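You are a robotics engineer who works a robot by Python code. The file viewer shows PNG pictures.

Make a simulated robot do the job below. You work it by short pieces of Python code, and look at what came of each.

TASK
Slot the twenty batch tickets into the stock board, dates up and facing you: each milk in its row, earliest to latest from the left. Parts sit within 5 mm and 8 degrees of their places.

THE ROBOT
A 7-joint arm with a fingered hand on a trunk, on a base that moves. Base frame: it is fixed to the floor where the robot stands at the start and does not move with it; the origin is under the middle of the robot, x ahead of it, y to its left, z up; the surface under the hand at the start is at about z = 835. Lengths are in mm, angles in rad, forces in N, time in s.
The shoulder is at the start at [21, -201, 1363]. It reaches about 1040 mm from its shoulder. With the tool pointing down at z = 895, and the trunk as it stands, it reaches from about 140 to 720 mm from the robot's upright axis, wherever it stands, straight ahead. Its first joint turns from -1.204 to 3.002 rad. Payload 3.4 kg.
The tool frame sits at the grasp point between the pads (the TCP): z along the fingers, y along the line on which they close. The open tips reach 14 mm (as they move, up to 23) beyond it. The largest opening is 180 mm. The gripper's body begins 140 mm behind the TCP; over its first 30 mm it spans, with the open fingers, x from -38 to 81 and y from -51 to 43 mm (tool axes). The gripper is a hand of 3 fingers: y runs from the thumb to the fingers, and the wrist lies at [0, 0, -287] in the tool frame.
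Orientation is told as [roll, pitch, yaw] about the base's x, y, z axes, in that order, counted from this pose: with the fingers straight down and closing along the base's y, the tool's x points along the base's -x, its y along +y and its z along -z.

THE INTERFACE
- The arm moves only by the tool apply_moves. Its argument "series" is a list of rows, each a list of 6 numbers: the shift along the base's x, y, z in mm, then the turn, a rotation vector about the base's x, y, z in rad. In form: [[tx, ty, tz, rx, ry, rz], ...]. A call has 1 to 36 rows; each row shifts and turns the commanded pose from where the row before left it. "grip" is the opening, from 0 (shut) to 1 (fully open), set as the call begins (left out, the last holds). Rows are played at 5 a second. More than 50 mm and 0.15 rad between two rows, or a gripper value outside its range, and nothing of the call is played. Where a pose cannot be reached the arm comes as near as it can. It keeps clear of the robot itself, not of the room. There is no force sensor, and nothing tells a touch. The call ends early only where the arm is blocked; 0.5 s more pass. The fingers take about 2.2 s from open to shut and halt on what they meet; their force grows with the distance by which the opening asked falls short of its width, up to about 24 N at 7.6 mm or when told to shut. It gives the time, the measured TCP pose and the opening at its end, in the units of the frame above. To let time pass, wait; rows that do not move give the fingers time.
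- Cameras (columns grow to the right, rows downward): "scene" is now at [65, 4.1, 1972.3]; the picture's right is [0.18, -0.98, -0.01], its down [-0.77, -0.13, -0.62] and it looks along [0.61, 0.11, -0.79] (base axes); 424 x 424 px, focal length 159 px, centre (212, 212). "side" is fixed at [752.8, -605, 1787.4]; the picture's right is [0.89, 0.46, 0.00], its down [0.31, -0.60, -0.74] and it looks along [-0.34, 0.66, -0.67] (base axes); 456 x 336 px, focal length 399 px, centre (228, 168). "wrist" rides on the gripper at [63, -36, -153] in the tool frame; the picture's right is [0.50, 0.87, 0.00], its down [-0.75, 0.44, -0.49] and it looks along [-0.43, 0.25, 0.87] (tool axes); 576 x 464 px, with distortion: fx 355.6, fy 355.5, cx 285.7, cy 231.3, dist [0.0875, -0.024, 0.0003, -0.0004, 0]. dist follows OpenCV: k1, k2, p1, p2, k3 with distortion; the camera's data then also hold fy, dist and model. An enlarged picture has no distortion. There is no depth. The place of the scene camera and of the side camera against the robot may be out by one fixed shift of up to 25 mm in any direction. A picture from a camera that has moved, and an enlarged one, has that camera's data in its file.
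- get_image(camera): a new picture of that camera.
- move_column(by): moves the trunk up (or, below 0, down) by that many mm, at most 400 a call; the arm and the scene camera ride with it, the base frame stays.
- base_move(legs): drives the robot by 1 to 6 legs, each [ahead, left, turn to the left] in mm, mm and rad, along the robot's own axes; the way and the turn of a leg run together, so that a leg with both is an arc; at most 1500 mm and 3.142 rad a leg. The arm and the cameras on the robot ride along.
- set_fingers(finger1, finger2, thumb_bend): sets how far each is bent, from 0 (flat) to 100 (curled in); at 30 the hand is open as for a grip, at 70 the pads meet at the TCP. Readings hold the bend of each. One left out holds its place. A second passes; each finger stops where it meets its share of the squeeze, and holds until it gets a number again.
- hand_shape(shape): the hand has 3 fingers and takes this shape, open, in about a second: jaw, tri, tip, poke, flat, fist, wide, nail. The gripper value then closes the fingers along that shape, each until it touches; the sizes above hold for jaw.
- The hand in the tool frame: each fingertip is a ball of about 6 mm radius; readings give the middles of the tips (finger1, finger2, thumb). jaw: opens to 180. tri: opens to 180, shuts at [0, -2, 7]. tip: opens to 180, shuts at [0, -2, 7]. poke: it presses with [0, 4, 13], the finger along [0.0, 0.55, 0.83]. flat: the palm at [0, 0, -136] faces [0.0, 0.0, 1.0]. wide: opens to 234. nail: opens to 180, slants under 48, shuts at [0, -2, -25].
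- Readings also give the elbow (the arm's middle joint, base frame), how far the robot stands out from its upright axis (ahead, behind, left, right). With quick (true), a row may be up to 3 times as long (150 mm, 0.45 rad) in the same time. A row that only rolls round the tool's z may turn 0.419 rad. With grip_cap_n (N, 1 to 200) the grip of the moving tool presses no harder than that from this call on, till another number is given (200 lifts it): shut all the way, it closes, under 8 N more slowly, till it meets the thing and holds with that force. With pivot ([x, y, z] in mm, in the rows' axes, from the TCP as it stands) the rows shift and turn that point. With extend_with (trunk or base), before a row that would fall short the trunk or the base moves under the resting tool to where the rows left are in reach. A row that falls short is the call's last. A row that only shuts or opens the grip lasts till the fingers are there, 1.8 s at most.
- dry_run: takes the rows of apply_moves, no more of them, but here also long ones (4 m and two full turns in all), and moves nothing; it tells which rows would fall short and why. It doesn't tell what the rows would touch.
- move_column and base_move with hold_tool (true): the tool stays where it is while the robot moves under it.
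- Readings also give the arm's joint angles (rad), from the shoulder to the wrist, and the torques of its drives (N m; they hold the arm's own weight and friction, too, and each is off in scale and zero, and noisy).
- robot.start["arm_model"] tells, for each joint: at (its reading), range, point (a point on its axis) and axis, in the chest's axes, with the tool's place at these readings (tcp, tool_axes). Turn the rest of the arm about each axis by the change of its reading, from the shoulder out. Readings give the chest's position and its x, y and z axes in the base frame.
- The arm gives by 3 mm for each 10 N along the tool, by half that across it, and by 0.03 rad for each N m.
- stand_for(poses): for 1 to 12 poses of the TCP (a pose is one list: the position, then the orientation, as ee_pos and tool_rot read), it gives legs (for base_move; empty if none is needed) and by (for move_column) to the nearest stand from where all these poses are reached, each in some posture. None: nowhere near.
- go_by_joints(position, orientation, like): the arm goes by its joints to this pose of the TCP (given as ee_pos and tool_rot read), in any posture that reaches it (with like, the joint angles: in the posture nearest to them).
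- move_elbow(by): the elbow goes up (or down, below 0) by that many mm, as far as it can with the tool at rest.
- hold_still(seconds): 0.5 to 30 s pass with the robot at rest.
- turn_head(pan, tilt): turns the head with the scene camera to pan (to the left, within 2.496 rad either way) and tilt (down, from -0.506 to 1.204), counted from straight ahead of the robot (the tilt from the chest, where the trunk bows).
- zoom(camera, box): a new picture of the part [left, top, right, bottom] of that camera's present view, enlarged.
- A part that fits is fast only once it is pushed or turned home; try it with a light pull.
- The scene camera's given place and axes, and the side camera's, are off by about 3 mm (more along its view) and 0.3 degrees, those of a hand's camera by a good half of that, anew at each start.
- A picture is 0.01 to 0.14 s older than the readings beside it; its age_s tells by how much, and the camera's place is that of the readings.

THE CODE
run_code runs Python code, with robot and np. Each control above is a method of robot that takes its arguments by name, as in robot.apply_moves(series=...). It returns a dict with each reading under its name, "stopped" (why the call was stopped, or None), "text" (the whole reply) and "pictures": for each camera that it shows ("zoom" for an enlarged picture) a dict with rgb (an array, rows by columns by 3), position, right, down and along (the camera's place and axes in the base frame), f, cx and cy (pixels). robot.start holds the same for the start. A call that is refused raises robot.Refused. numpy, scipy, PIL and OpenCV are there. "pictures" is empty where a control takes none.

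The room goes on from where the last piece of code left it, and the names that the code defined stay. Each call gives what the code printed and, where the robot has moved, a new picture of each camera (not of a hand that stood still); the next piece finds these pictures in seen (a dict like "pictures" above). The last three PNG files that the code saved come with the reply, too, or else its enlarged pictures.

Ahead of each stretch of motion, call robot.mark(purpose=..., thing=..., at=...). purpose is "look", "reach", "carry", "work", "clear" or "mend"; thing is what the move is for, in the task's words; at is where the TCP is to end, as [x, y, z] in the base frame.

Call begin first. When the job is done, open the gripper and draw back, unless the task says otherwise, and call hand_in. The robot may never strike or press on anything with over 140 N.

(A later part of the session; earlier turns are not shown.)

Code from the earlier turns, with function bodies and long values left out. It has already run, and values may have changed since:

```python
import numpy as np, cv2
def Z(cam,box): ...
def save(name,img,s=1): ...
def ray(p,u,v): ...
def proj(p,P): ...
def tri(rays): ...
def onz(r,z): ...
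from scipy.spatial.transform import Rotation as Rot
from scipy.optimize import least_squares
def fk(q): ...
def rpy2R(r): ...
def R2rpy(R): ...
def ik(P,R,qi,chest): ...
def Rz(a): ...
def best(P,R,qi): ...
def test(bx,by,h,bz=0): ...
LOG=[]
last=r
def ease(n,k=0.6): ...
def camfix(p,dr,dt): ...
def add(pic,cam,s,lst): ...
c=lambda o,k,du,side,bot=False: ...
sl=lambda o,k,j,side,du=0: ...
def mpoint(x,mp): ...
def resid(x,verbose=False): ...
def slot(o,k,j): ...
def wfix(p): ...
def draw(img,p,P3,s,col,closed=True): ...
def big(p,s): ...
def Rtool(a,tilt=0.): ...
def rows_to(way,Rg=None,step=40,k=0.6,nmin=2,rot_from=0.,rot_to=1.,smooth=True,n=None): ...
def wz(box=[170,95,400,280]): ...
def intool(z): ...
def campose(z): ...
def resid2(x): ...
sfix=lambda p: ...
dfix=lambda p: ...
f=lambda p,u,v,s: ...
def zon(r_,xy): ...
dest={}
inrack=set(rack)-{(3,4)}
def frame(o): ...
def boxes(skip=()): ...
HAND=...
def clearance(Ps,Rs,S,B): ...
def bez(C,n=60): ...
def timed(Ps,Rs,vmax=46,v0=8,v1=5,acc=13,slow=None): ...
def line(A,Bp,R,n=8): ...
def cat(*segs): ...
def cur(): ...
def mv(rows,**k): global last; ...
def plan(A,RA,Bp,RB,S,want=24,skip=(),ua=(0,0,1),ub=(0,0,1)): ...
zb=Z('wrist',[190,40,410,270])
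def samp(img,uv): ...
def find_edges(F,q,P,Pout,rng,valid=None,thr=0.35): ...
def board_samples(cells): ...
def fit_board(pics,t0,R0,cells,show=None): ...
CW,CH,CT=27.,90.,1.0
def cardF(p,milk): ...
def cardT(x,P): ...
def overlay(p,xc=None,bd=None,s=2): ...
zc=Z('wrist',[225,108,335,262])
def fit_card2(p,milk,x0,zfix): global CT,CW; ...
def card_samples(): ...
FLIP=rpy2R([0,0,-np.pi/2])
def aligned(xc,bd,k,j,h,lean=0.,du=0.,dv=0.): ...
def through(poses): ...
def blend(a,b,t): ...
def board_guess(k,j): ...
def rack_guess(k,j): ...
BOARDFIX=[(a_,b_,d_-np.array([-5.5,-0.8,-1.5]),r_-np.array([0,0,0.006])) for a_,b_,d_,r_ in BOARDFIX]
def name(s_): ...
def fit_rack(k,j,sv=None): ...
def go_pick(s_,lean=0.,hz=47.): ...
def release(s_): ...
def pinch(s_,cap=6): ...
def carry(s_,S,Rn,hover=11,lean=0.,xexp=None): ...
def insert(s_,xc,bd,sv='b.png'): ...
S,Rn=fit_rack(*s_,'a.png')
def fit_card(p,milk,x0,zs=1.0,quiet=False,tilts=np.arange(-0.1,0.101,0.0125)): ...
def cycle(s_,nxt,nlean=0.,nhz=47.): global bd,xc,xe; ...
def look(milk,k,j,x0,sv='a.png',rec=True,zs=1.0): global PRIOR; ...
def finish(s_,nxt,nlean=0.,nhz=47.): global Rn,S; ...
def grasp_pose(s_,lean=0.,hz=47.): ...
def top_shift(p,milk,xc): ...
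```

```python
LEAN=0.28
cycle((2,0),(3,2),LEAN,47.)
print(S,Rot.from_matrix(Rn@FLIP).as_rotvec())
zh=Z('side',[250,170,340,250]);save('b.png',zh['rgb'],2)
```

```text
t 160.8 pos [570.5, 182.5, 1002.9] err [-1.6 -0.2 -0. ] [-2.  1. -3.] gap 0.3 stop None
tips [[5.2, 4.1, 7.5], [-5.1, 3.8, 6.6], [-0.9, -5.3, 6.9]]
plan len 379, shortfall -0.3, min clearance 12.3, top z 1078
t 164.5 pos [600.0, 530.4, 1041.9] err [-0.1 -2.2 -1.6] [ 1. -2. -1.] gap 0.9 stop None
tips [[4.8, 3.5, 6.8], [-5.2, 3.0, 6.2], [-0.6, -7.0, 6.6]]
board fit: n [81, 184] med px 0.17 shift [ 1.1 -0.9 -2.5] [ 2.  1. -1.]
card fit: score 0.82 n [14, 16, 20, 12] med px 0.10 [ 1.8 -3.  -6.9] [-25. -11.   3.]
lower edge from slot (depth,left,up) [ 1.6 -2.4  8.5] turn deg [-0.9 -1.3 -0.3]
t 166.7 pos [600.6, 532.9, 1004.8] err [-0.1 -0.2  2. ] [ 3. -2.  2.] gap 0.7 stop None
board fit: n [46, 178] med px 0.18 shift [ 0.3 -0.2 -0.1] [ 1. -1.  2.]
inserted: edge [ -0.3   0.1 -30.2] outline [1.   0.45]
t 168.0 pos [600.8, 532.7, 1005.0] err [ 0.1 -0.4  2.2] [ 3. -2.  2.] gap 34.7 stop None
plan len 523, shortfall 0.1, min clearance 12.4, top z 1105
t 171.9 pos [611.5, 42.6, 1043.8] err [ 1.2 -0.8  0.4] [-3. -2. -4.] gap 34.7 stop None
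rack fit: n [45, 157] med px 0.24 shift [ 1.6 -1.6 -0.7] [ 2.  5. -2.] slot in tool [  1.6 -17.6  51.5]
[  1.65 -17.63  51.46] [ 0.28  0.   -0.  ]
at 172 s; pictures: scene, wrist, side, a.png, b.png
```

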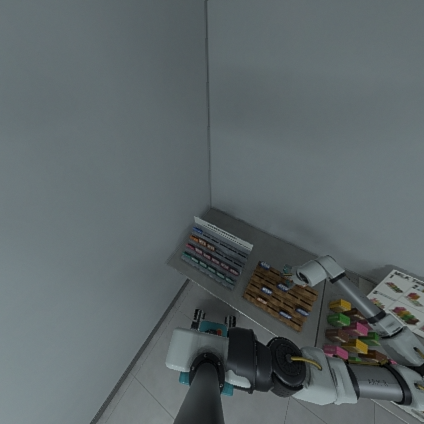

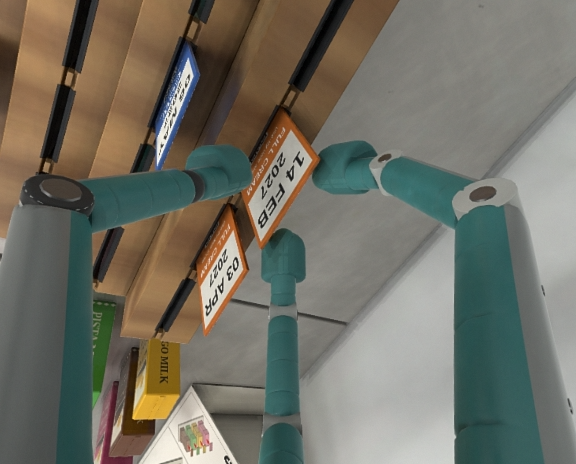

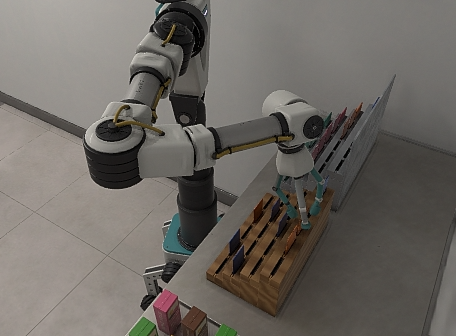

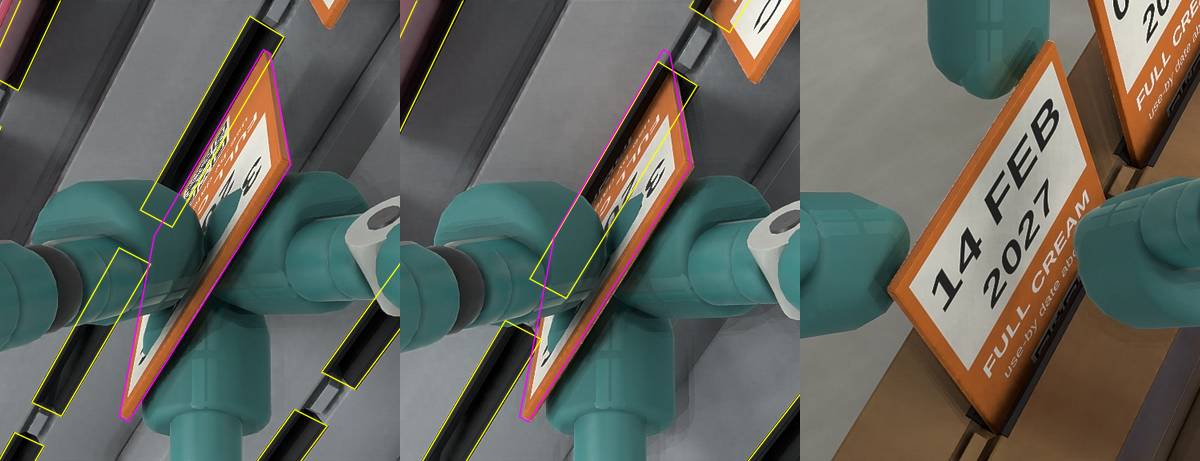

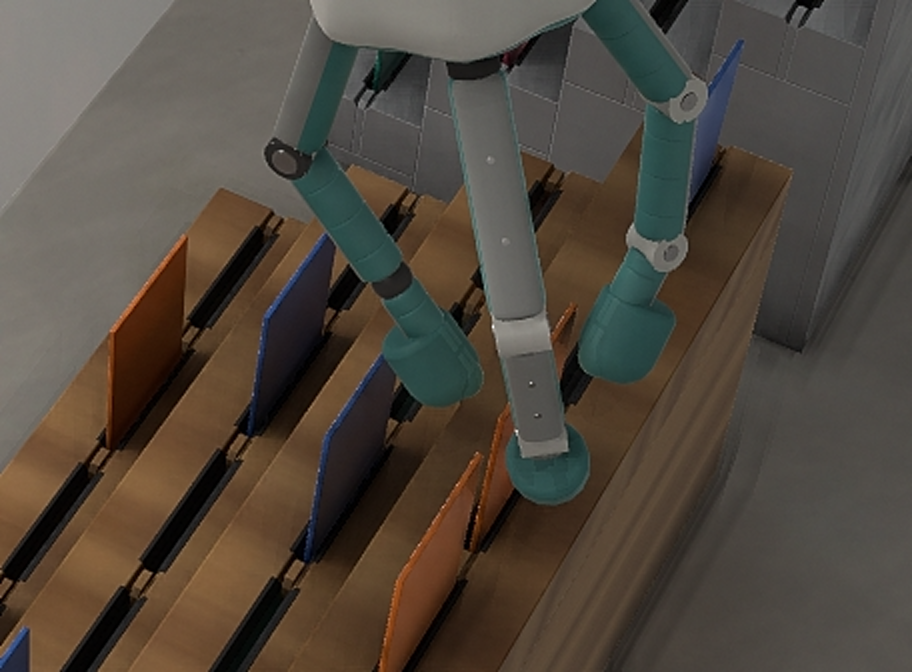

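```python
def xexp_of(S,Rn):
    pv=S+Rn@[0,0,45.5];x=np.r_[pv-[0,0,14],Rot.from_matrix(Rn@FLIP).as_rotvec()];x[1]=-3.0-x[3]*(pv[2]-7);return x
def fit_card(p,milk,x0,zs=1.0,quiet=False,tilts=np.arange(-0.1,0.101,0.0125)):
    q=intool(p);F=cardF(p,milk);Fb=cv2.GaussianBlur(F,(0,0),1.2);A,Bq,O=card_samples();x0=np.array(x0,float)
    D=np.array([[dx,dy,0] for dx in np.arange(-4,4.1,0.8) for dy in np.arange(-3.5,3.6,0.5)]);best=(-1,None);w=q['f']/400
    for t in tilts:
        x=x0+[0,0,0,t,0,0];a=proj(q,cardT(x,A));b=proj(q,cardT(x,Bq));o=proj(q,cardT(x,O));tv=b-a;tv/=np.linalg.norm(tv,axis=1)[:,None]
        n=np.stack([-tv[:,1],tv[:,0]],1);n*=np.sign(((o-a)*n).sum(1))[:,None]
        for ya in np.arange(-0.08,0.081,0.02):
            x=x0+[0,0,0,t,0,ya];P=cardT(x,A)[None]+D[:,None,:];U=proj(q,P.reshape(-1,3)).reshape(len(D),-1,2)
            sc=(samp(Fb,U-w*n)-samp(Fb,U+w*n)).mean(1);i=sc.argmax()
            if sc[i]>best[0]: best=(sc[i],x+np.r_[D[i],0,0,0])
    x=best[1]
    for rng in (1.5,0.9,0.6):
        E,n,ok=find_edges(F,q,(cardT(x,A),cardT(x,Bq)),cardT(x,O),max(2.5,rng*q['f']/200))
        f_=lambda x:np.r_[((proj(q,cardT(x,A[ok]))-E[ok])*n[ok]).sum(1)/0.8,(x[:2]-x0[:2])/4,(x[2]-x0[2])/zs*3,(x[3:]-x0[3:])/[0.5,0.02,0.1]]
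        s=least_squares(f_,x,loss='soft_l1',x_scale=[1,1,1,.02,.02,.02]);x=s.x
    if not quiet: print('card fit: score %.2f n'%best[0],[int(ok[a:b].sum()) for a,b in ((0,14),(14,30),(30,50),(50,62))],'med px %.2f'%(np.median(np.abs(s.fun))*0.8),x[:3].round(1),(x[3:]*1000).round())
    return x
CBOX=[215,85,335,264]
s_=(3,2);xe=xexp_of(S,Rn);print(xe)
pinch(s_);z1=Z('wrist',CBOX)
p,R=cur();up=(R@Rn)[:,2]
robot.mark(purpose='carry',thing=name(s_),at=list(p+up*44))
mv([list(up*d)+[0,0,0] for d in (6,11,13,9,5)]);inrack.discard(s_);print(last['fingertips'])
z2=Z('wrist',CBOX);xl=fit_card(z2,'FULL CREAM',xe,tilts=np.arange(-0.36,0.08,0.0125))
save('a.png',np.hstack([overlay(z1,xe,None,1),overlay(z2,xl,None,1)]))
zh=Z('side',[250,160,340,240]);save('b.png',zh['rgb'],2)
```

```text
[ 1.46 -3.21 -6.24  0.28  0.   -0.  ]
t 173.8 pos [611.3, 42.7, 1043.6] err [ 1.  -0.7  0.2] [-1.  3. -4.] gap 1.4 stop None
tips [[4.9, 4.7, 7.5], [-5.2, 4.0, 7.9], [-0.4, -7.0, 7.4]]
t 175.2 pos [610.9, 42.4, 1086.8] err [ 0.7 -0.7 -0.6] [-1.  3. -4.] gap 1.4 stop None
[[4.9, 4.7, 7.5], [-5.2, 4.0, 7.9], [-0.4, -7.0, 7.4]]
card fit: score 0.66 n [0, 16, 20, 12] med px 0.10 [ 1.9 -2.7 -6.1] [58. 12. -3.]
at 175 s; pictures: scene, wrist, side, a.png, b.png
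```

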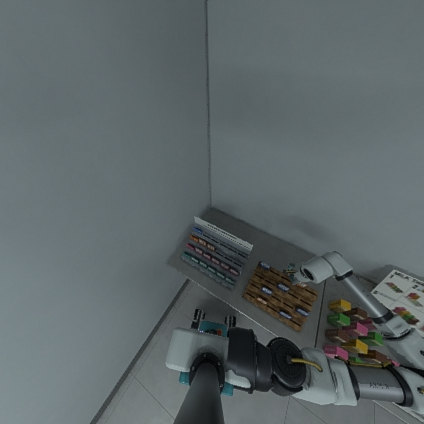

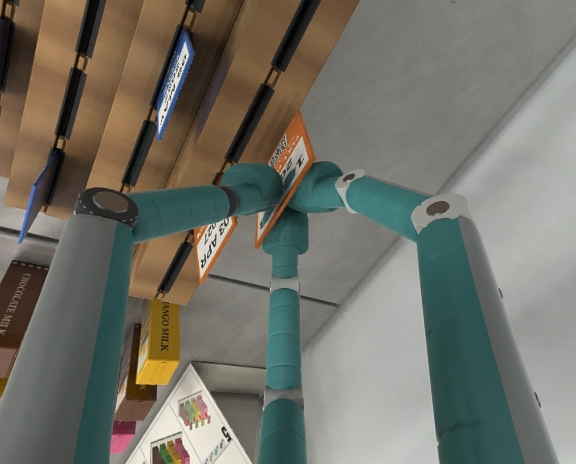

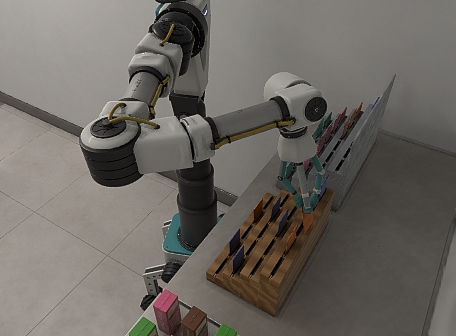

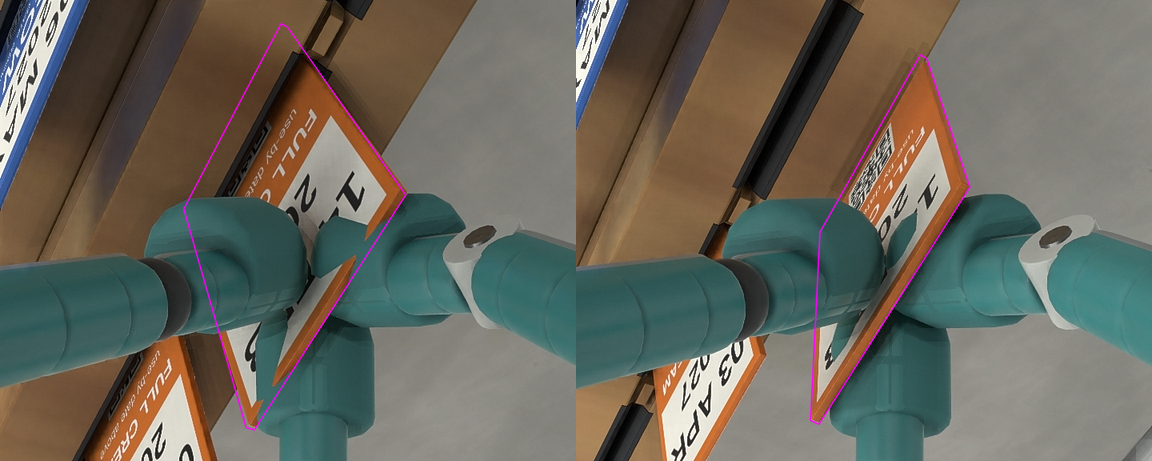

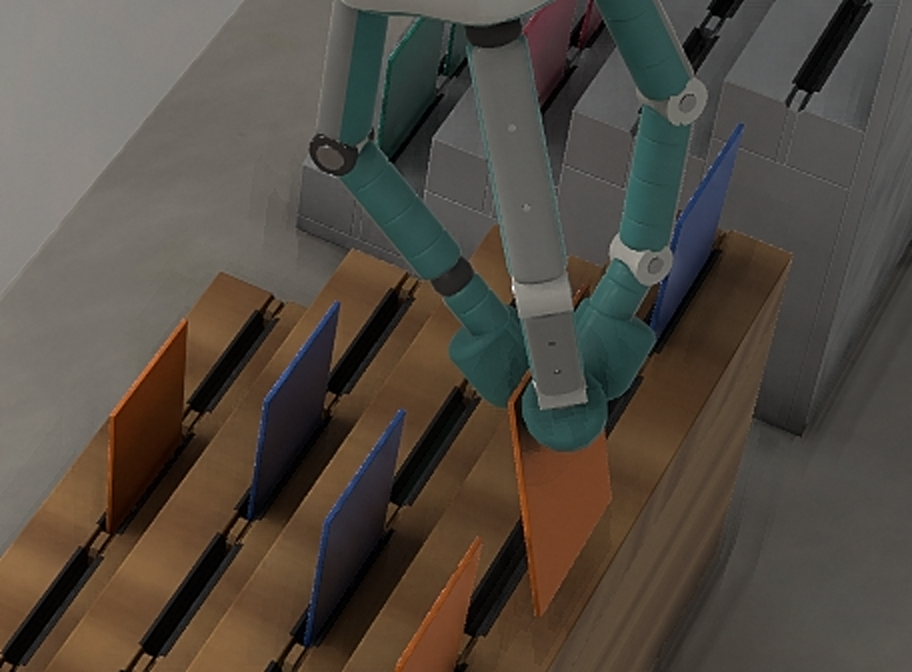

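```python
def cardS_of(x): return np.c_[cardT(x,np.array([[a,0,z] for a in (-27,-13,0,13,27) for z in (90,66,36)],float)),np.ones(15)]
k,j=dest[s_];p,R=cur();tb,Rb=board_guess(k,j);xm=xl.copy();xm[3]=0.04
H,RH=aligned(xm,(R.T@(tb-p),R.T@Rb),k,j,11);Bp=H+[0,0,12]
seg=plan(p,R,Bp,RH,np.r_[HAND,cardS_of(xl)])
rows=timed(*cat(seg,line(Bp,H,RH)))
robot.mark(purpose='carry',thing=name(s_),at=list(H-[0,0,41]))
mv(rows);xe=xm
xc,bd=look('FULL CREAM',k,j,xe,sv='a.png')
e=bd[1].T@(cardT(xc,np.array([[0,0,CH]]))[0]-bd[0])-[52*k,(2-j)*68,40*k];ts=top_shift(zc,'FULL CREAM',xc);print(ts)
assert abs(e[0])<8 and abs(e[1])<5 and 6<e[2]<16 and ts[1]<0.6
finish(s_,(0,1))
```

```text
plan len 469, shortfall 0.0, min clearance 12.2, top z 1113
t 178.5 pos [594.3, 463.1, 1044.1] err [-0.6 -1.9 -0.6] [ 3.  0. -5.] gap 1.1 stop None
board fit: n [80, 133] med px 0.25 shift [1.8 0.6 0.1] [ 1. -1. -4.]
card fit: score 0.80 n [14, 16, 20, 12] med px 0.10 [ 1.8 -2.4 -6.1] [39.  3. -0.]
lower edge from slot (depth,left,up) [-0.2 -2.4 11. ] turn deg [-0.4 -0.1 -0.4]
(np.float64(1.0), np.float64(0.046031170983784064))
t 180.5 pos [594.7, 465.6, 1004.9] err [-0.1 -0.4  2.3] [-5.  2. -3.] gap 1.1 stop None
board fit: n [50, 138] med px 0.26 shift [ 0.3 -0.5  1.2] [-2.  5. -0.]
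inserted: edge [  0.6   0.  -29.9] outline [1.   0.31]
t 181.9 pos [594.5, 465.2, 1004.7] err [-0.3 -0.8  2.1] [-5.  2. -3.] gap 35.4 stop None
plan len 407, shortfall 0.1, min clearance 13.4, top z 1053
t 185.5 pos [462.4, 123.4, 921.6] err [-0.7 -1.7 -1.2] [-3.  1.  1.] gap 35.5 stop None
rack fit: n [59, 199] med px 0.22 shift [ 1.8 -1.8 -2.6] [3. 4. 4.] slot in tool [ 1.8 -4.8 51.4]
at 186 s; pictures: scene, wrist, side, a.png
```

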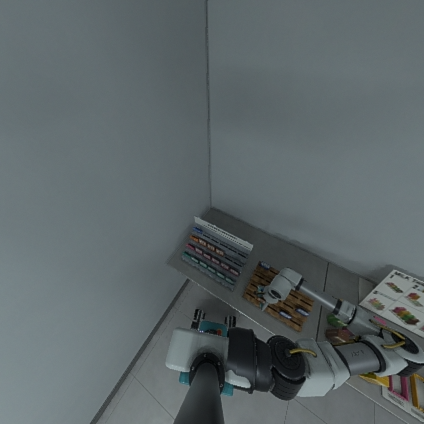

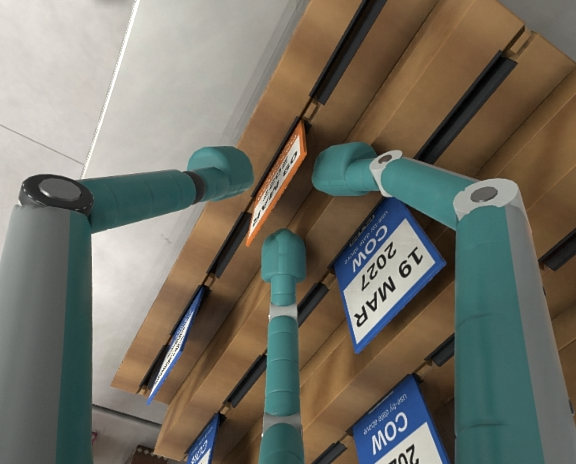

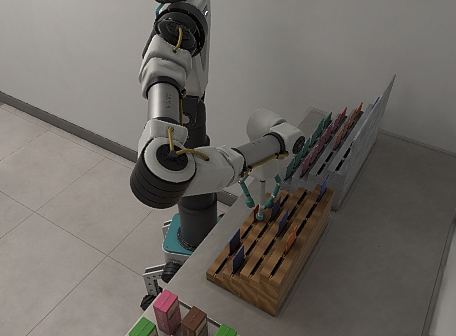

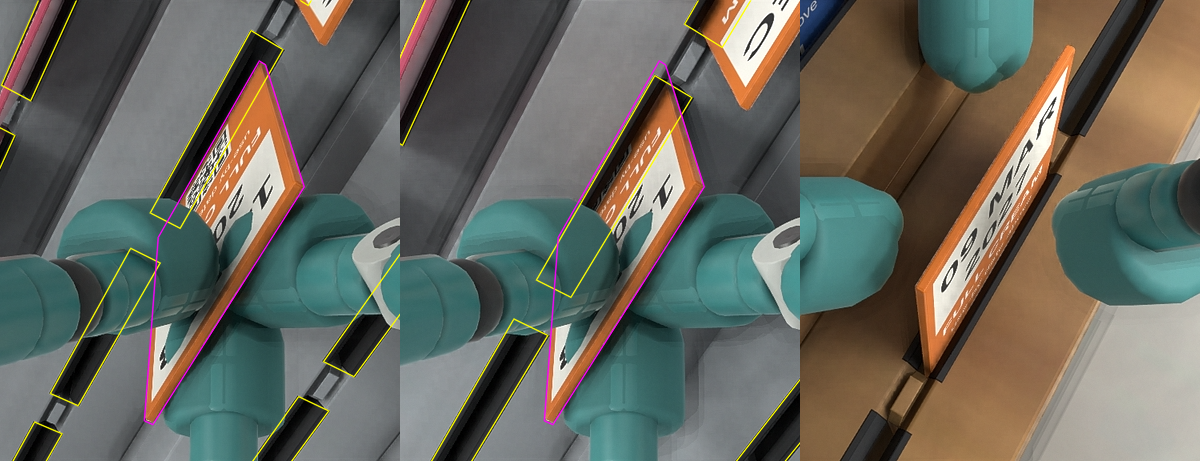

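```python
cycle((0,1),(3,3))
```

```text
t 187.6 pos [462.4, 123.1, 921.6] err [-0.7 -2.  -1.2] [-3.  1.  1.] gap 0.5 stop None
tips [[4.5, 3.3, 6.5], [-4.3, 3.0, 7.1], [0.0, -7.3, 7.0]]
plan len 369, shortfall 0.1, min clearance 11.9, top z 1092
t 191.1 pos [589.8, 396.5, 1041.6] err [ 0.8 -1.1 -0.7] [-2.  4. -2.] gap 1.0 stop None
tips [[4.5, 3.3, 6.5], [-4.3, 3.0, 7.1], [0.0, -7.3, 7.0]]
board fit: n [70, 89] med px 0.29 shift [ 0.6 -1.3 -1.2] [-0.  2. -0.]
card fit: score 0.74 n [14, 16, 20, 12] med px 0.16 [ 2.7 -2.8 -8.3] [16. 11. -6.]
lower edge from slot (depth,left,up) [-0.6  0.7 10.1] turn deg [0.3 0.8 0.5]
t 193.0 pos [589.2, 396.0, 1002.0] err [ 0.5 -1.   1.2] [ 0.  7. -3.] gap 1.0 stop None
board fit: n [49, 92] med px 0.24 shift [ 0.  -1.4  0.6] [-6.  1.  0.]
inserted: edge [  0.7   0.2 -29.8] outline [1.   0.33]
t 194.4 pos [589.1, 395.9, 1002.0] err [ 0.4 -1.1  1.2] [ 0.  6. -3.] gap 35.1 stop None
plan len 460, shortfall 0.1, min clearance 11.8, top z 1104
t 198.1 pos [607.2, -24.8, 1043.7] err [ 0.4 -0.7  1.1] [ 3. -1. -7.] gap 35.1 stop None
rack fit: n [88, 137] med px 0.25 shift [ 0.9 -0.7 -1.5] [ 2.  1. -5.] slot in tool [ 0.9 -3.7 52.5]
at 198 s; pictures: scene, wrist, side, a.png
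```

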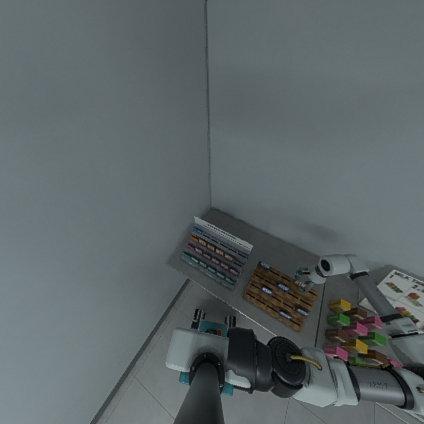

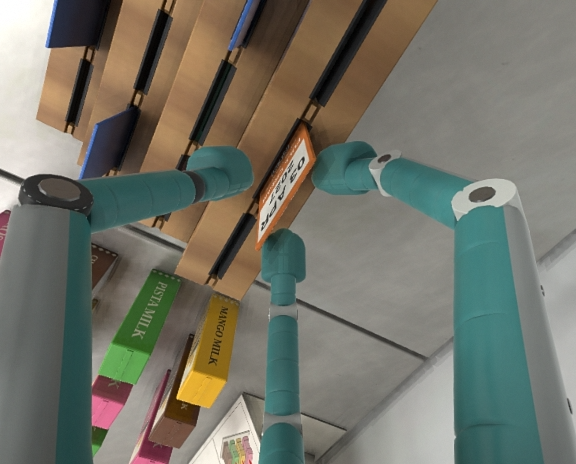

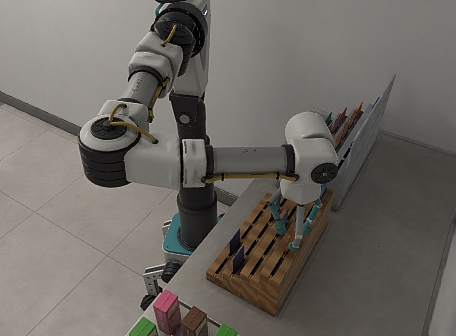

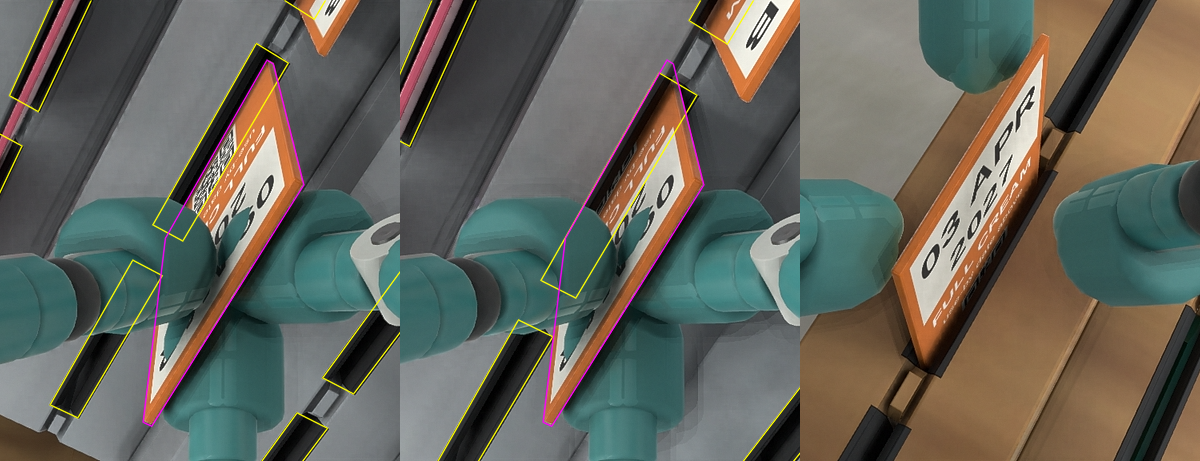

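```python
def _look(milk,k,j,x0,sv='a.png',rec=True,zs=1.0):
    global zb,zc
    zb=Z('wrist',[150,20,410,270]);zc=Z('wrist',CBOX);w=robot.get_image(camera='wrist')['pictures']['wrist']
    p,R=cur();tb,Rb=board_guess(k,j)
    cells=[(a_,b_) for a_ in range(max(0,k-2),min(4,k+3)) for b_ in range(5)]
    bd=fit_board([zb,w],R.T@(tb-p),R.T@Rb,cells)
    xc=fit_card(zc,milk,x0,zs) if x0 is not None else None
    S=bd[0]+bd[1]@[52*k,(2-j)*68,40*k]
    if xc is not None:
        e=bd[1].T@(cardT(xc,np.array([[0,0,CH]]))[0]-S);er=Rot.from_matrix(bd[1].T@Rot.from_rotvec(xc[3:]).as_matrix()@FLIP.T).as_rotvec()
        print('lower edge from slot (depth,left,up)',e.round(1),'turn deg',np.degrees(er).round(1))
    if rec: BOARDFIX.append((k,j,p+R@S-slot('B',k,j),Rot.from_matrix(R@bd[1]@frame('B')[1].T).as_rotvec()))
    if sv: save(sv,overlay(zc,xc,bd))
    return xc,bd
cycle((3,3),(1,4))
zs=Z('scene',[178,210,258,292]);save('b.png',zs['rgb'],2.5)
```

```text
t 199.9 pos [607.1, -24.8, 1043.8] err [ 0.3 -0.7  1.2] [ 5. -0. -8.] gap 1.0 stop None
tips [[4.4, 3.3, 6.6], [-3.5, 3.0, 7.2], [-0.4, -8.2, 6.7]]
plan len 389, shortfall 0.1, min clearance 11.9, top z 1109
t 203.5 pos [584.3, 332.8, 1043.7] err [1.4 2.2 0. ] [ 5.  0. -1.] gap 0.8 stop None
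tips [[4.4, 3.3, 6.6], [-3.5, 3.0, 7.2], [-0.4, -8.2, 6.7]]
board fit: n [91, 108] med px 0.29 shift [-2.1 -1.3 -0.8] [-5. -2. -2.]
card fit: score 0.65 n [14, 16, 19, 0] med px 0.12 [ 1.6 -3.4 -6.9] [10. -7. -1.]
lower edge from slot (depth,left,up) [-0.8  2.1  9.8] turn deg [-0.3  0.8 -0.3]
Traceback (most recent call last):
  File "code55", line 16, in <module>
    cycle((3,3),(1,4))
    ~~~~~^^^^^^^^^^^^^
  File "code41", line 16, in cycle
    assert abs(e[0])<8 and abs(e[1])<5 and 6<e[2]<16 and np.abs(xc[3:]).max()<0.1 and ts[1]<0.6 and ts[0]>0.8
           ^^^^^^^^^^^^^^^^^^^^^^^^^^^^^^^^^^^^^^^^^^^^^^^^^^^^^^^^^^^^^^^^^^^^^^^^^^^^^^^^^^^^^^^^^^^^^^^^^^
AssertionError
at 204 s; pictures: scene, wrist, side, a.png
```

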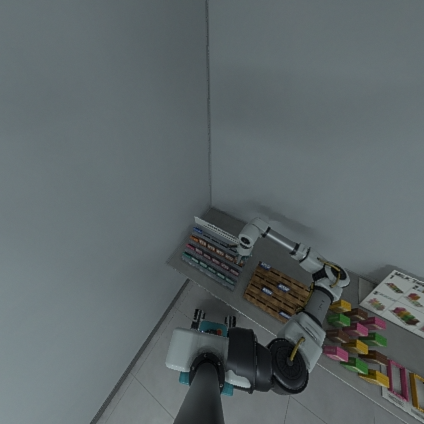

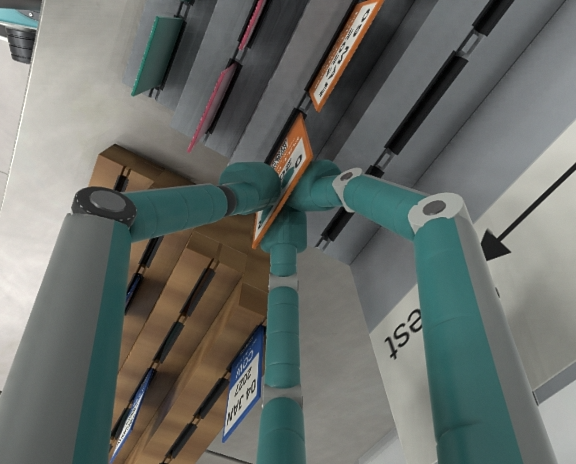

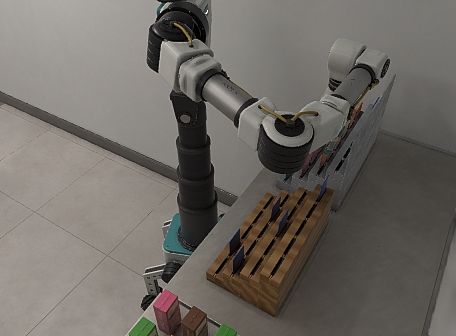

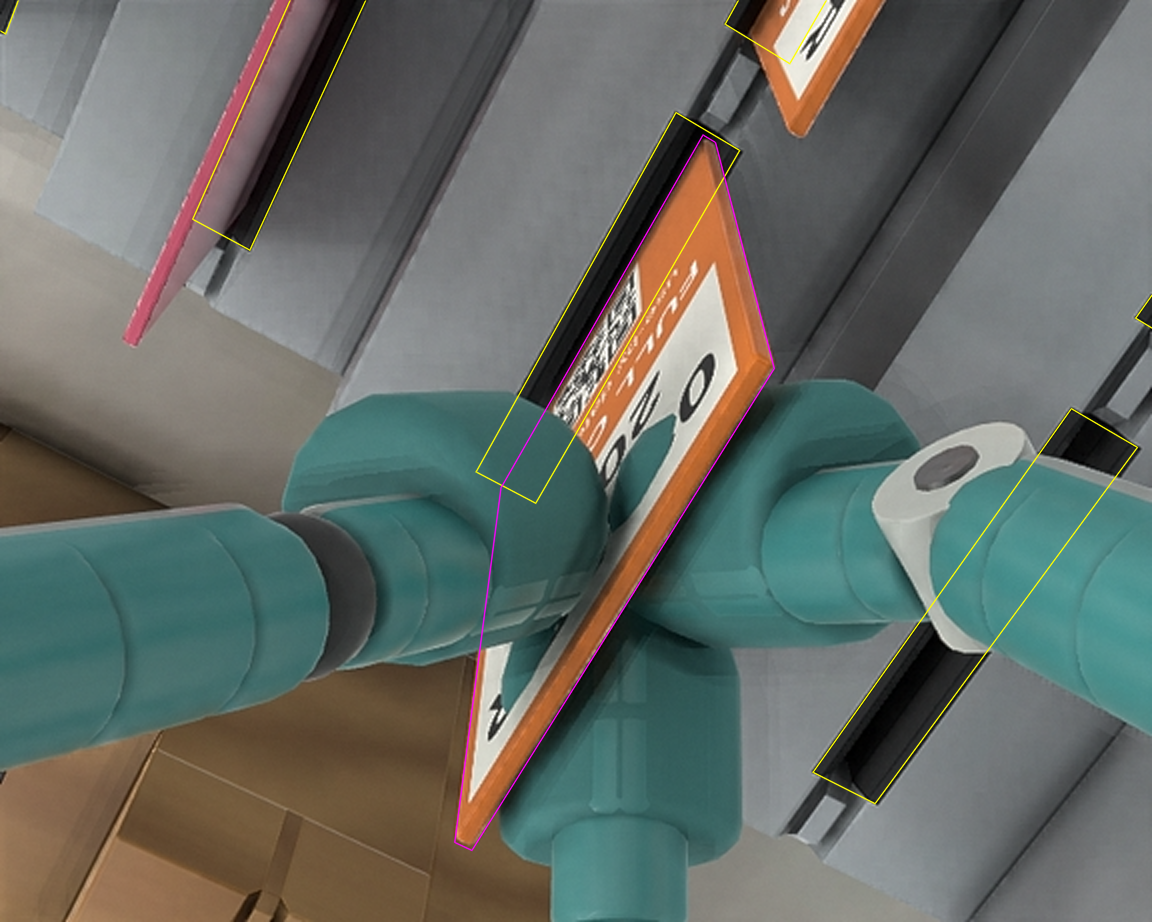

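```python
_cardF=cardF
def cardF(p,milk):
    F=_cardF(p,milk)
    if milk=='FULL CREAM':
        im=cv2.GaussianBlur(p['rgb'],(0,0),0.7).astype(float);F=F*np.clip(((im[...,0]-im[...,1])/(im[...,0]+1)-0.26)/0.08,0,1)
    return F
s_=(3,3);BOARDFIX.pop();xc,bd=look('FULL CREAM',*dest[s_],xe);ts=top_shift(zc,'FULL CREAM',xc);print(ts)
assert ts[0]>0.8 and ts[1]<0.6
finish(s_,(1,4))
zs=Z('scene',[178,210,258,292]);save('b.png',zs['rgb'],2.5)
```

```text
board fit: n [92, 108] med px 0.30 shift [-2.1 -1.3 -0.8] [-6. -2. -2.]
card fit: score 0.78 n [14, 16, 20, 12] med px 0.12 [ 1.5 -3.6 -7. ] [  8. -12.   2.]
lower edge from slot (depth,left,up) [-0.8  1.6  9.9] turn deg [-0.6  0.7 -0.5]
(np.float64(1.0), np.float64(0.02527195682874473))
t 205.6 pos [583.0, 329.5, 1003.8] err [-0.2  0.6  1.5] [ 2. -3. -4.] gap 0.8 stop None
board fit: n [72, 95] med px 0.31 shift [0.2 0.1 1.4] [-2. -2. -0.]
inserted: edge [ -0.4  -0.9 -29.6] outline [1.   0.32]
t 206.9 pos [582.8, 329.5, 1003.8] err [-0.4  0.6  1.5] [ 2. -3. -4.] gap 32.7 stop None
plan len 458, shortfall 0.1, min clearance 13.1, top z 1062
t 211.3 pos [497.5, -82.2, 962.4] err [-0.3  0.2 -0.7] [-1. -6. -6.] gap 32.9 stop None
rack fit: n [78, 123] med px 0.30 shift [-0.1 -0.9 -1.2] [ 3. -4. -0.] slot in tool [-0.1 -3.9 52.8]
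at 211 s; pictures: scene, wrist, side, a.png, b.png
```

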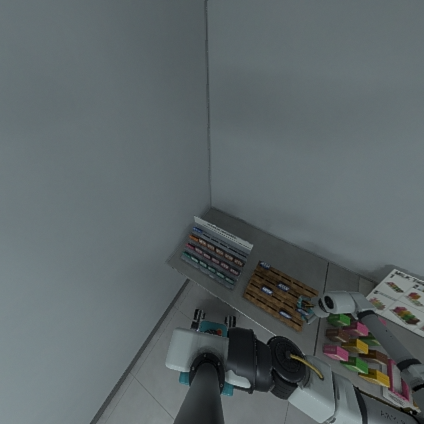

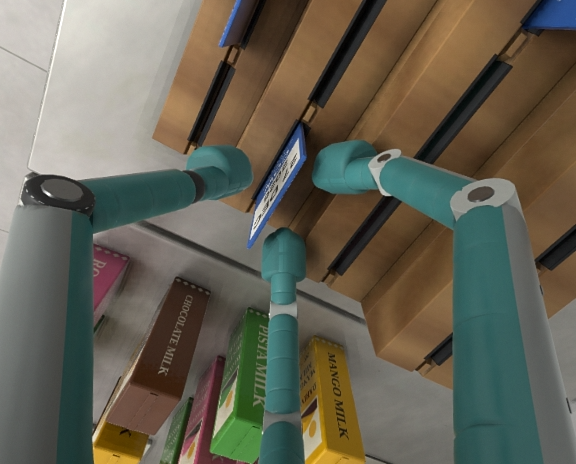

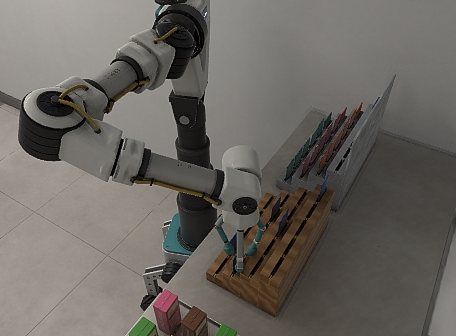

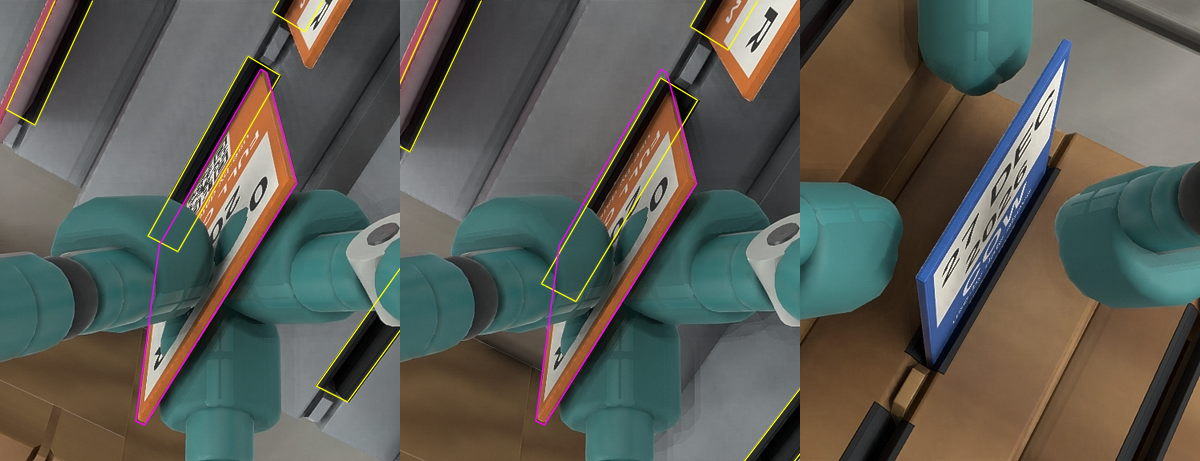

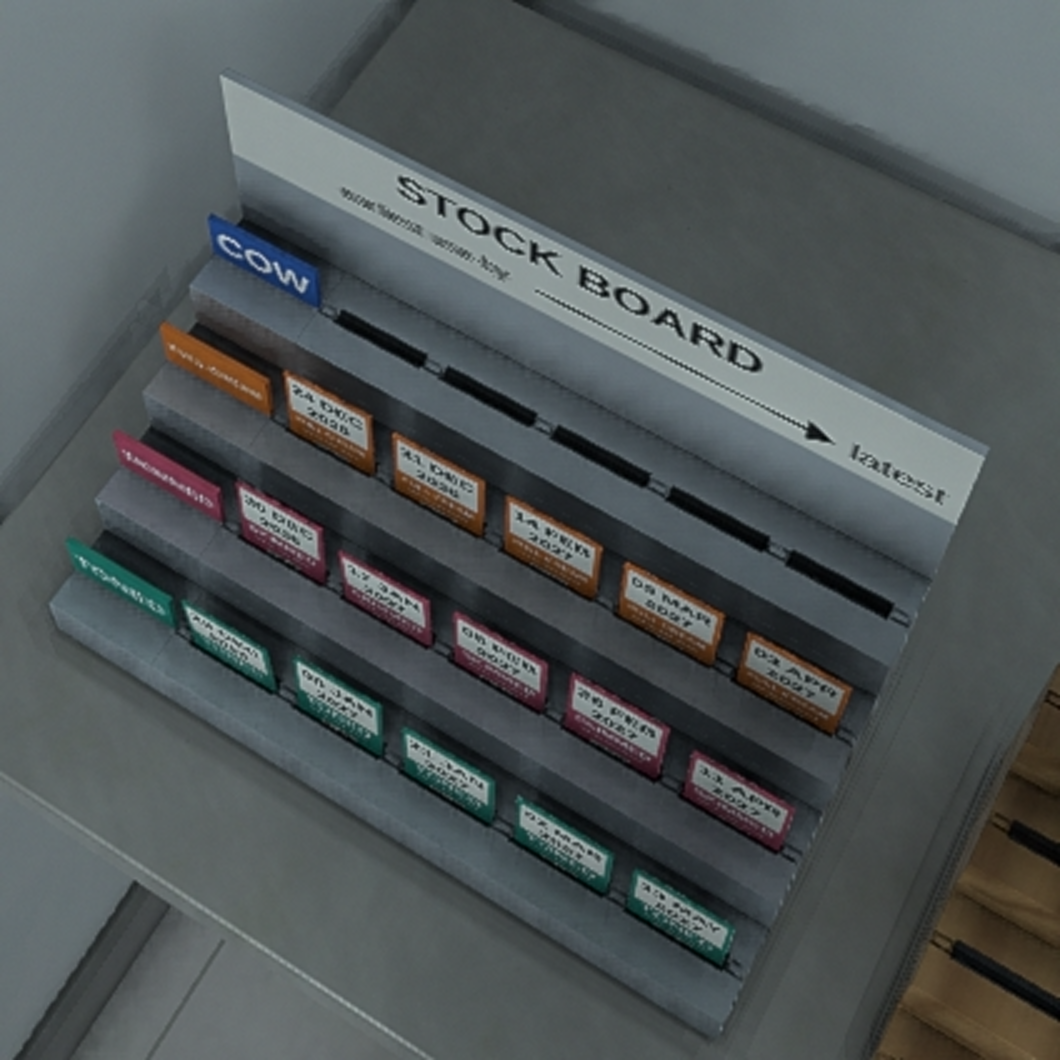

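```python
TH0=0.19
def carry_top(s_,S,Rn,hover=11):
    k,j=dest[s_];p,R=cur();up=(R@Rn)[:,2];inrack.discard(s_);xexp=xexp_of(S,Rn)
    tb,Rb=board_guess(k,j)
    H,RH=aligned(xexp,(R.T@(tb-p),R.T@Rb),k,j,hover,TH0,du=-0.5-hover*TH0)
    ax=Rb@np.array([-np.sin(TH0),0,np.cos(TH0)])
    A=p+up*44;Bp=H+ax*12
    seg=plan(A,R,Bp,RH,np.r_[HAND,cardS_of(xexp)],ub=ax)
    rows=timed(*cat(line(p,A,R),seg,line(Bp,H,RH)),v0=4,slow=[(0,30,13)])
    robot.mark(purpose='carry',thing=name(s_),at=list(tb+Rb@[52*k,(2-j)*68,40*k+53]))
    mv(rows);print('tips',last['fingertips']);return xexp
def top_pose(xc,bd,k,j,h,th,al,du):
    "lower edge h over the mouth, ticket leaning th, hand leaning al; it pivots in the pinch"
    P,Rn_=aligned(xc,bd,k,j,h,th,du=du);p,R=cur();v=(R@bd[1])[:,1]
    g=cardT(xc,np.array([[0,0,7-xc[2]]]))[0];G=P+Rn_@g
    R2=Rot.from_rotvec(-v*(al-th)).as_matrix()@Rn_
    return G-R2@g,R2
SEQ=[(5,TH0,TH0,-1.4),(0,TH0,TH0,-0.5),(-3.5,TH0,TH0,0.2),(-5.5,0.175,0.20,0.5),(-7,0.125,0.235,0.5),(-9.5,0.075,0.275,0.5),(-14,0.04,0.305,0.5),(-21,0.025,0.32,0.4),(-27,0.02,0.32,0.4),(-30.5,0.02,0.32,0.4)]
def sign_gap(poses,Sph):
    B=[b for b in boxes() if b[0]=='B' and b[1][0]==182]+[('R',[0,0,-999],[1,1,-998])]
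    return clearance(np.array([q[0] for q in poses]),np.array([q[1] for q in poses]),Sph,B)
s_=(1,4);pinch(s_);xe=carry_top(s_,S,Rn);k,j=dest[s_]
xc,bd=look('COW',k,j,xe,sv='a.png');print(top_shift(zc,'COW',xc),PRIOR,last['elbow'],last['joint angles'])
P=[top_pose(xc,bd,k,j,*q) for q in SEQ];print(sign_gap([cur()]+P,HAND).round(1));rows=through(P);print(np.array(rows).round(2))
zh=Z('scene',[178,195,248,265]);save('b.png',zh['rgb'],2)
```

```text
t 212.9 pos [497.6, -82.2, 962.4] err [-0.2  0.2 -0.7] [-1. -6. -8.] gap 2.3 stop None
tips [[5.1, 3.8, 7.2], [-4.7, 2.0, 7.1], [0.5, -7.9, 7.4]]
plan len 744, shortfall 0.1, min clearance 10.6, top z 1135
t 218.8 pos [640.3, 597.8, 1083.8] err [ 0.1 -1.8  0.2] [ 4. -1. -4.] gap 2.2 stop None
tips [[5.1, 3.8, 7.2], [-4.7, 2.0, 7.1], [0.5, -7.9, 7.4]]
board fit: n [85, 167] med px 0.18 shift [ 0.8 -0.2 -0.8] [ 1. -1. -4.]
card fit: score 0.72 n [14, 16, 20, 12] med px 0.10 [ 0.1 -3.2 -6.7] [19. -2.  1.]
lower edge from slot (depth,left,up) [-3.2 -0.9 10.2] turn deg [  0.1 -10.   -0.3]
(np.float64(1.0), np.float64(0.03949760969326215)) [-0.99  0.69  0.67] [567.8, 243.5, 1354.5] [1.545, 0.044, -1.468, 1.21, -1.833, 1.634, -1.623]
[20.6 20.3 19.4 18.7 17.6 14.8 11.4  9.1  8.2  7.9  7.9]
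[[ 0.65  1.03 -5.36 -0.   -0.01  0.  ]
 [ 0.89 -0.04 -5.    0.    0.    0.  ]
 [ 0.69 -0.04 -3.5   0.    0.    0.  ]
 [ 1.34 -0.1  -1.78 -0.   -0.01 -0.  ]
 [ 3.5  -0.27 -0.88 -0.   -0.03 -0.  ]
 [ 3.48 -0.26 -2.08 -0.   -0.04 -0.  ]
 [ 2.43 -0.17 -4.32 -0.   -0.03 -0.  ]
 [ 0.92 -0.04 -6.95 -0.   -0.01 -0.  ]
 [ 0.37  0.   -5.99 -0.   -0.    0.  ]
 [-0.    0.02 -3.5   0.    0.    0.  ]]
at 219 s; pictures: scene, wrist, side, a.png, b.png
```

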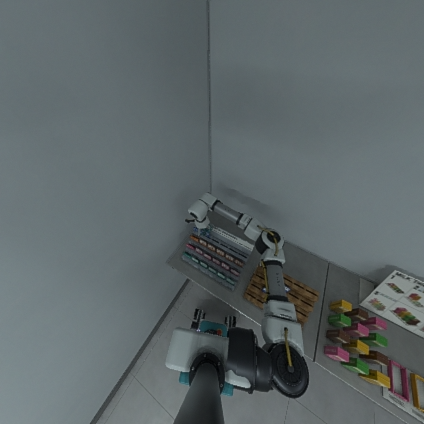

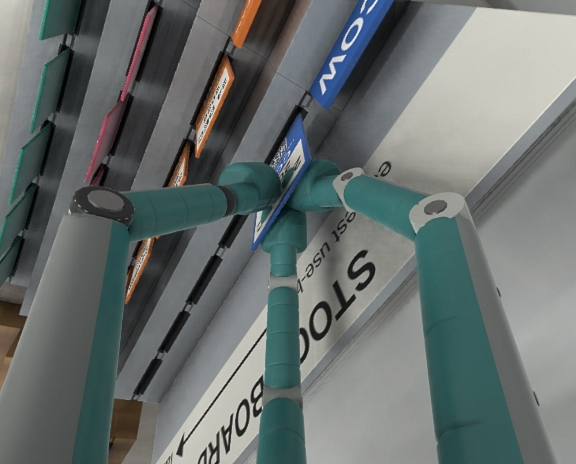

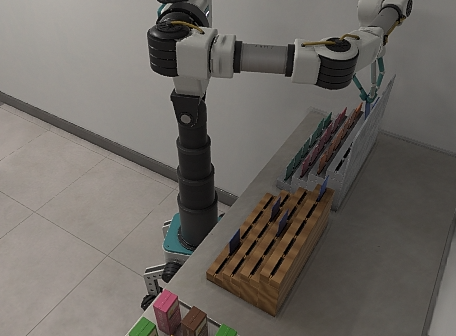

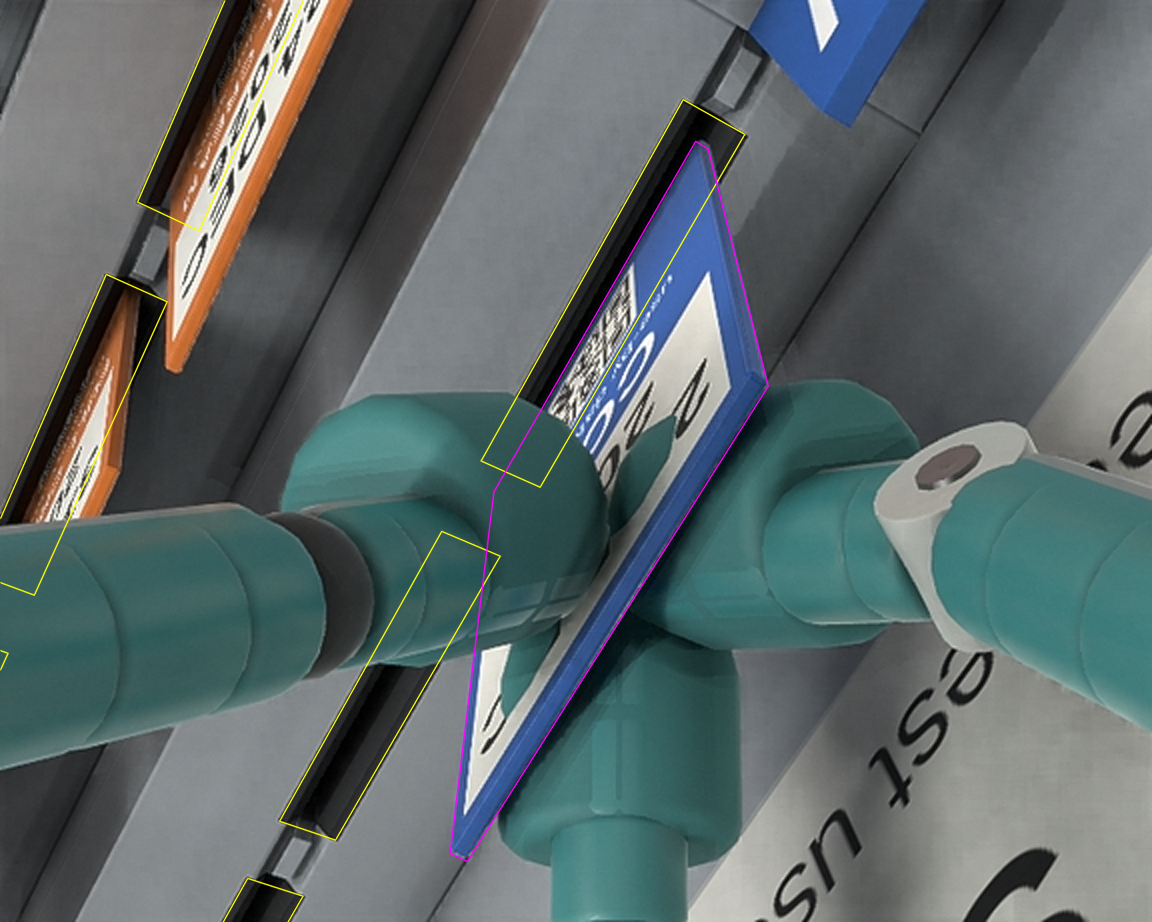

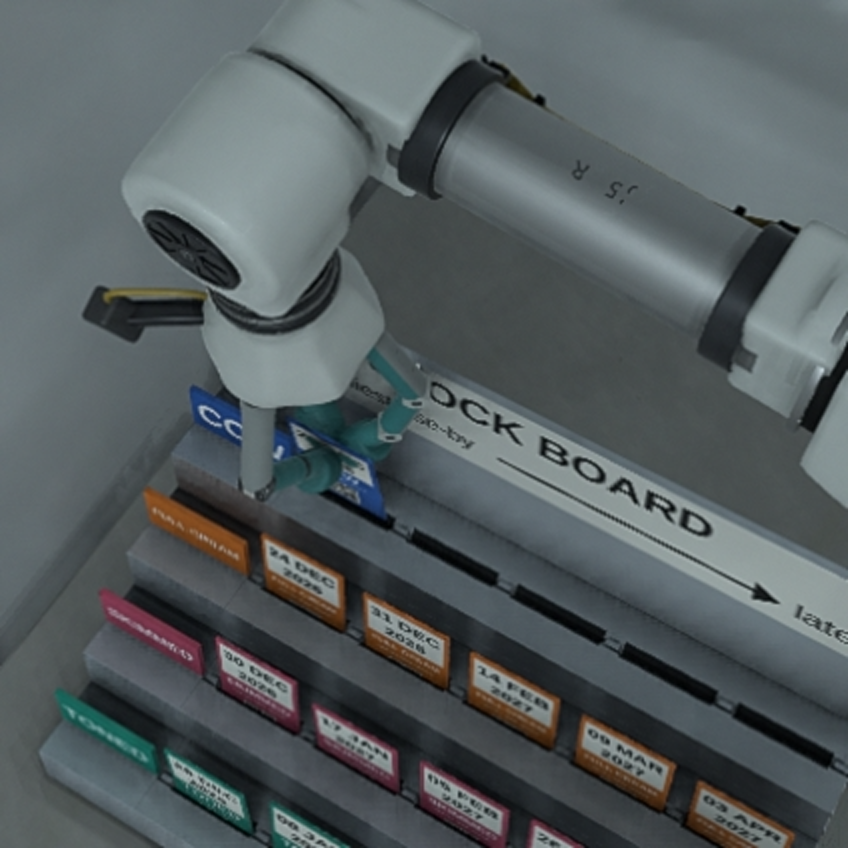

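```python
SEQ=[(5,TH0,TH0,-1.4),(0,TH0,TH0,-0.5),(-4,TH0,TH0,0.2),(-6.2,0.18,0.20,0.5),(-7.8,0.13,0.235,0.5),(-10.5,0.078,0.275,0.5),(-15,0.04,0.305,0.5),(-22,0.025,0.32,0.4),(-27.5,0.02,0.32,0.4),(-31,0.02,0.32,0.4)]
w=robot.get_image(camera='wrist')['pictures']['wrist'];img=big(w,2);q=intool(w)
for z_ in (120,254):
    draw(img,q,bd[0]+np.array([[182,v,z_] for v in np.linspace(-175,255,30)])@bd[1].T,2,(255,0,0),False)
save('b.png',img)
xcb=xc+[0.3,0.2,0,0,0,0];bdb=(bd[0]+np.clip(0.45*PRIOR,-1.5,1.5),bd[1])
P=[top_pose(xcb,bdb,k,j,*q) for q in SEQ]
robot.mark(purpose='carry',thing=name(s_),at=list(P[-1][0]))
mv(through(P[:4]))
_,bd2=look('COW',k,j,None,sv=None,rec=False)
print('edge',bd2[1].T@(cardT(xc,np.array([[0,0,CH]]))[0]-bd2[0])-[52*k,(2-j)*68,40*k],top_shift(zc,'COW',xc))
save('a.png',overlay(zc,xc,bd2))
```

```text
t 219.9 pos [643.6, 599.4, 1068.5] err [ 0.1 -0.4  1.6] [ 0.  0. -2.] gap 2.2 stop None
board fit: n [56, 152] med px 0.19 shift [-0.  -0.3  0.4] [-5.  2.  1.]
edge [ 1.94  0.06 -5.93] (np.float64(1.0), np.float64(0.07262846082420936))
at 220 s; pictures: scene, wrist, side, b.png, a.png
```

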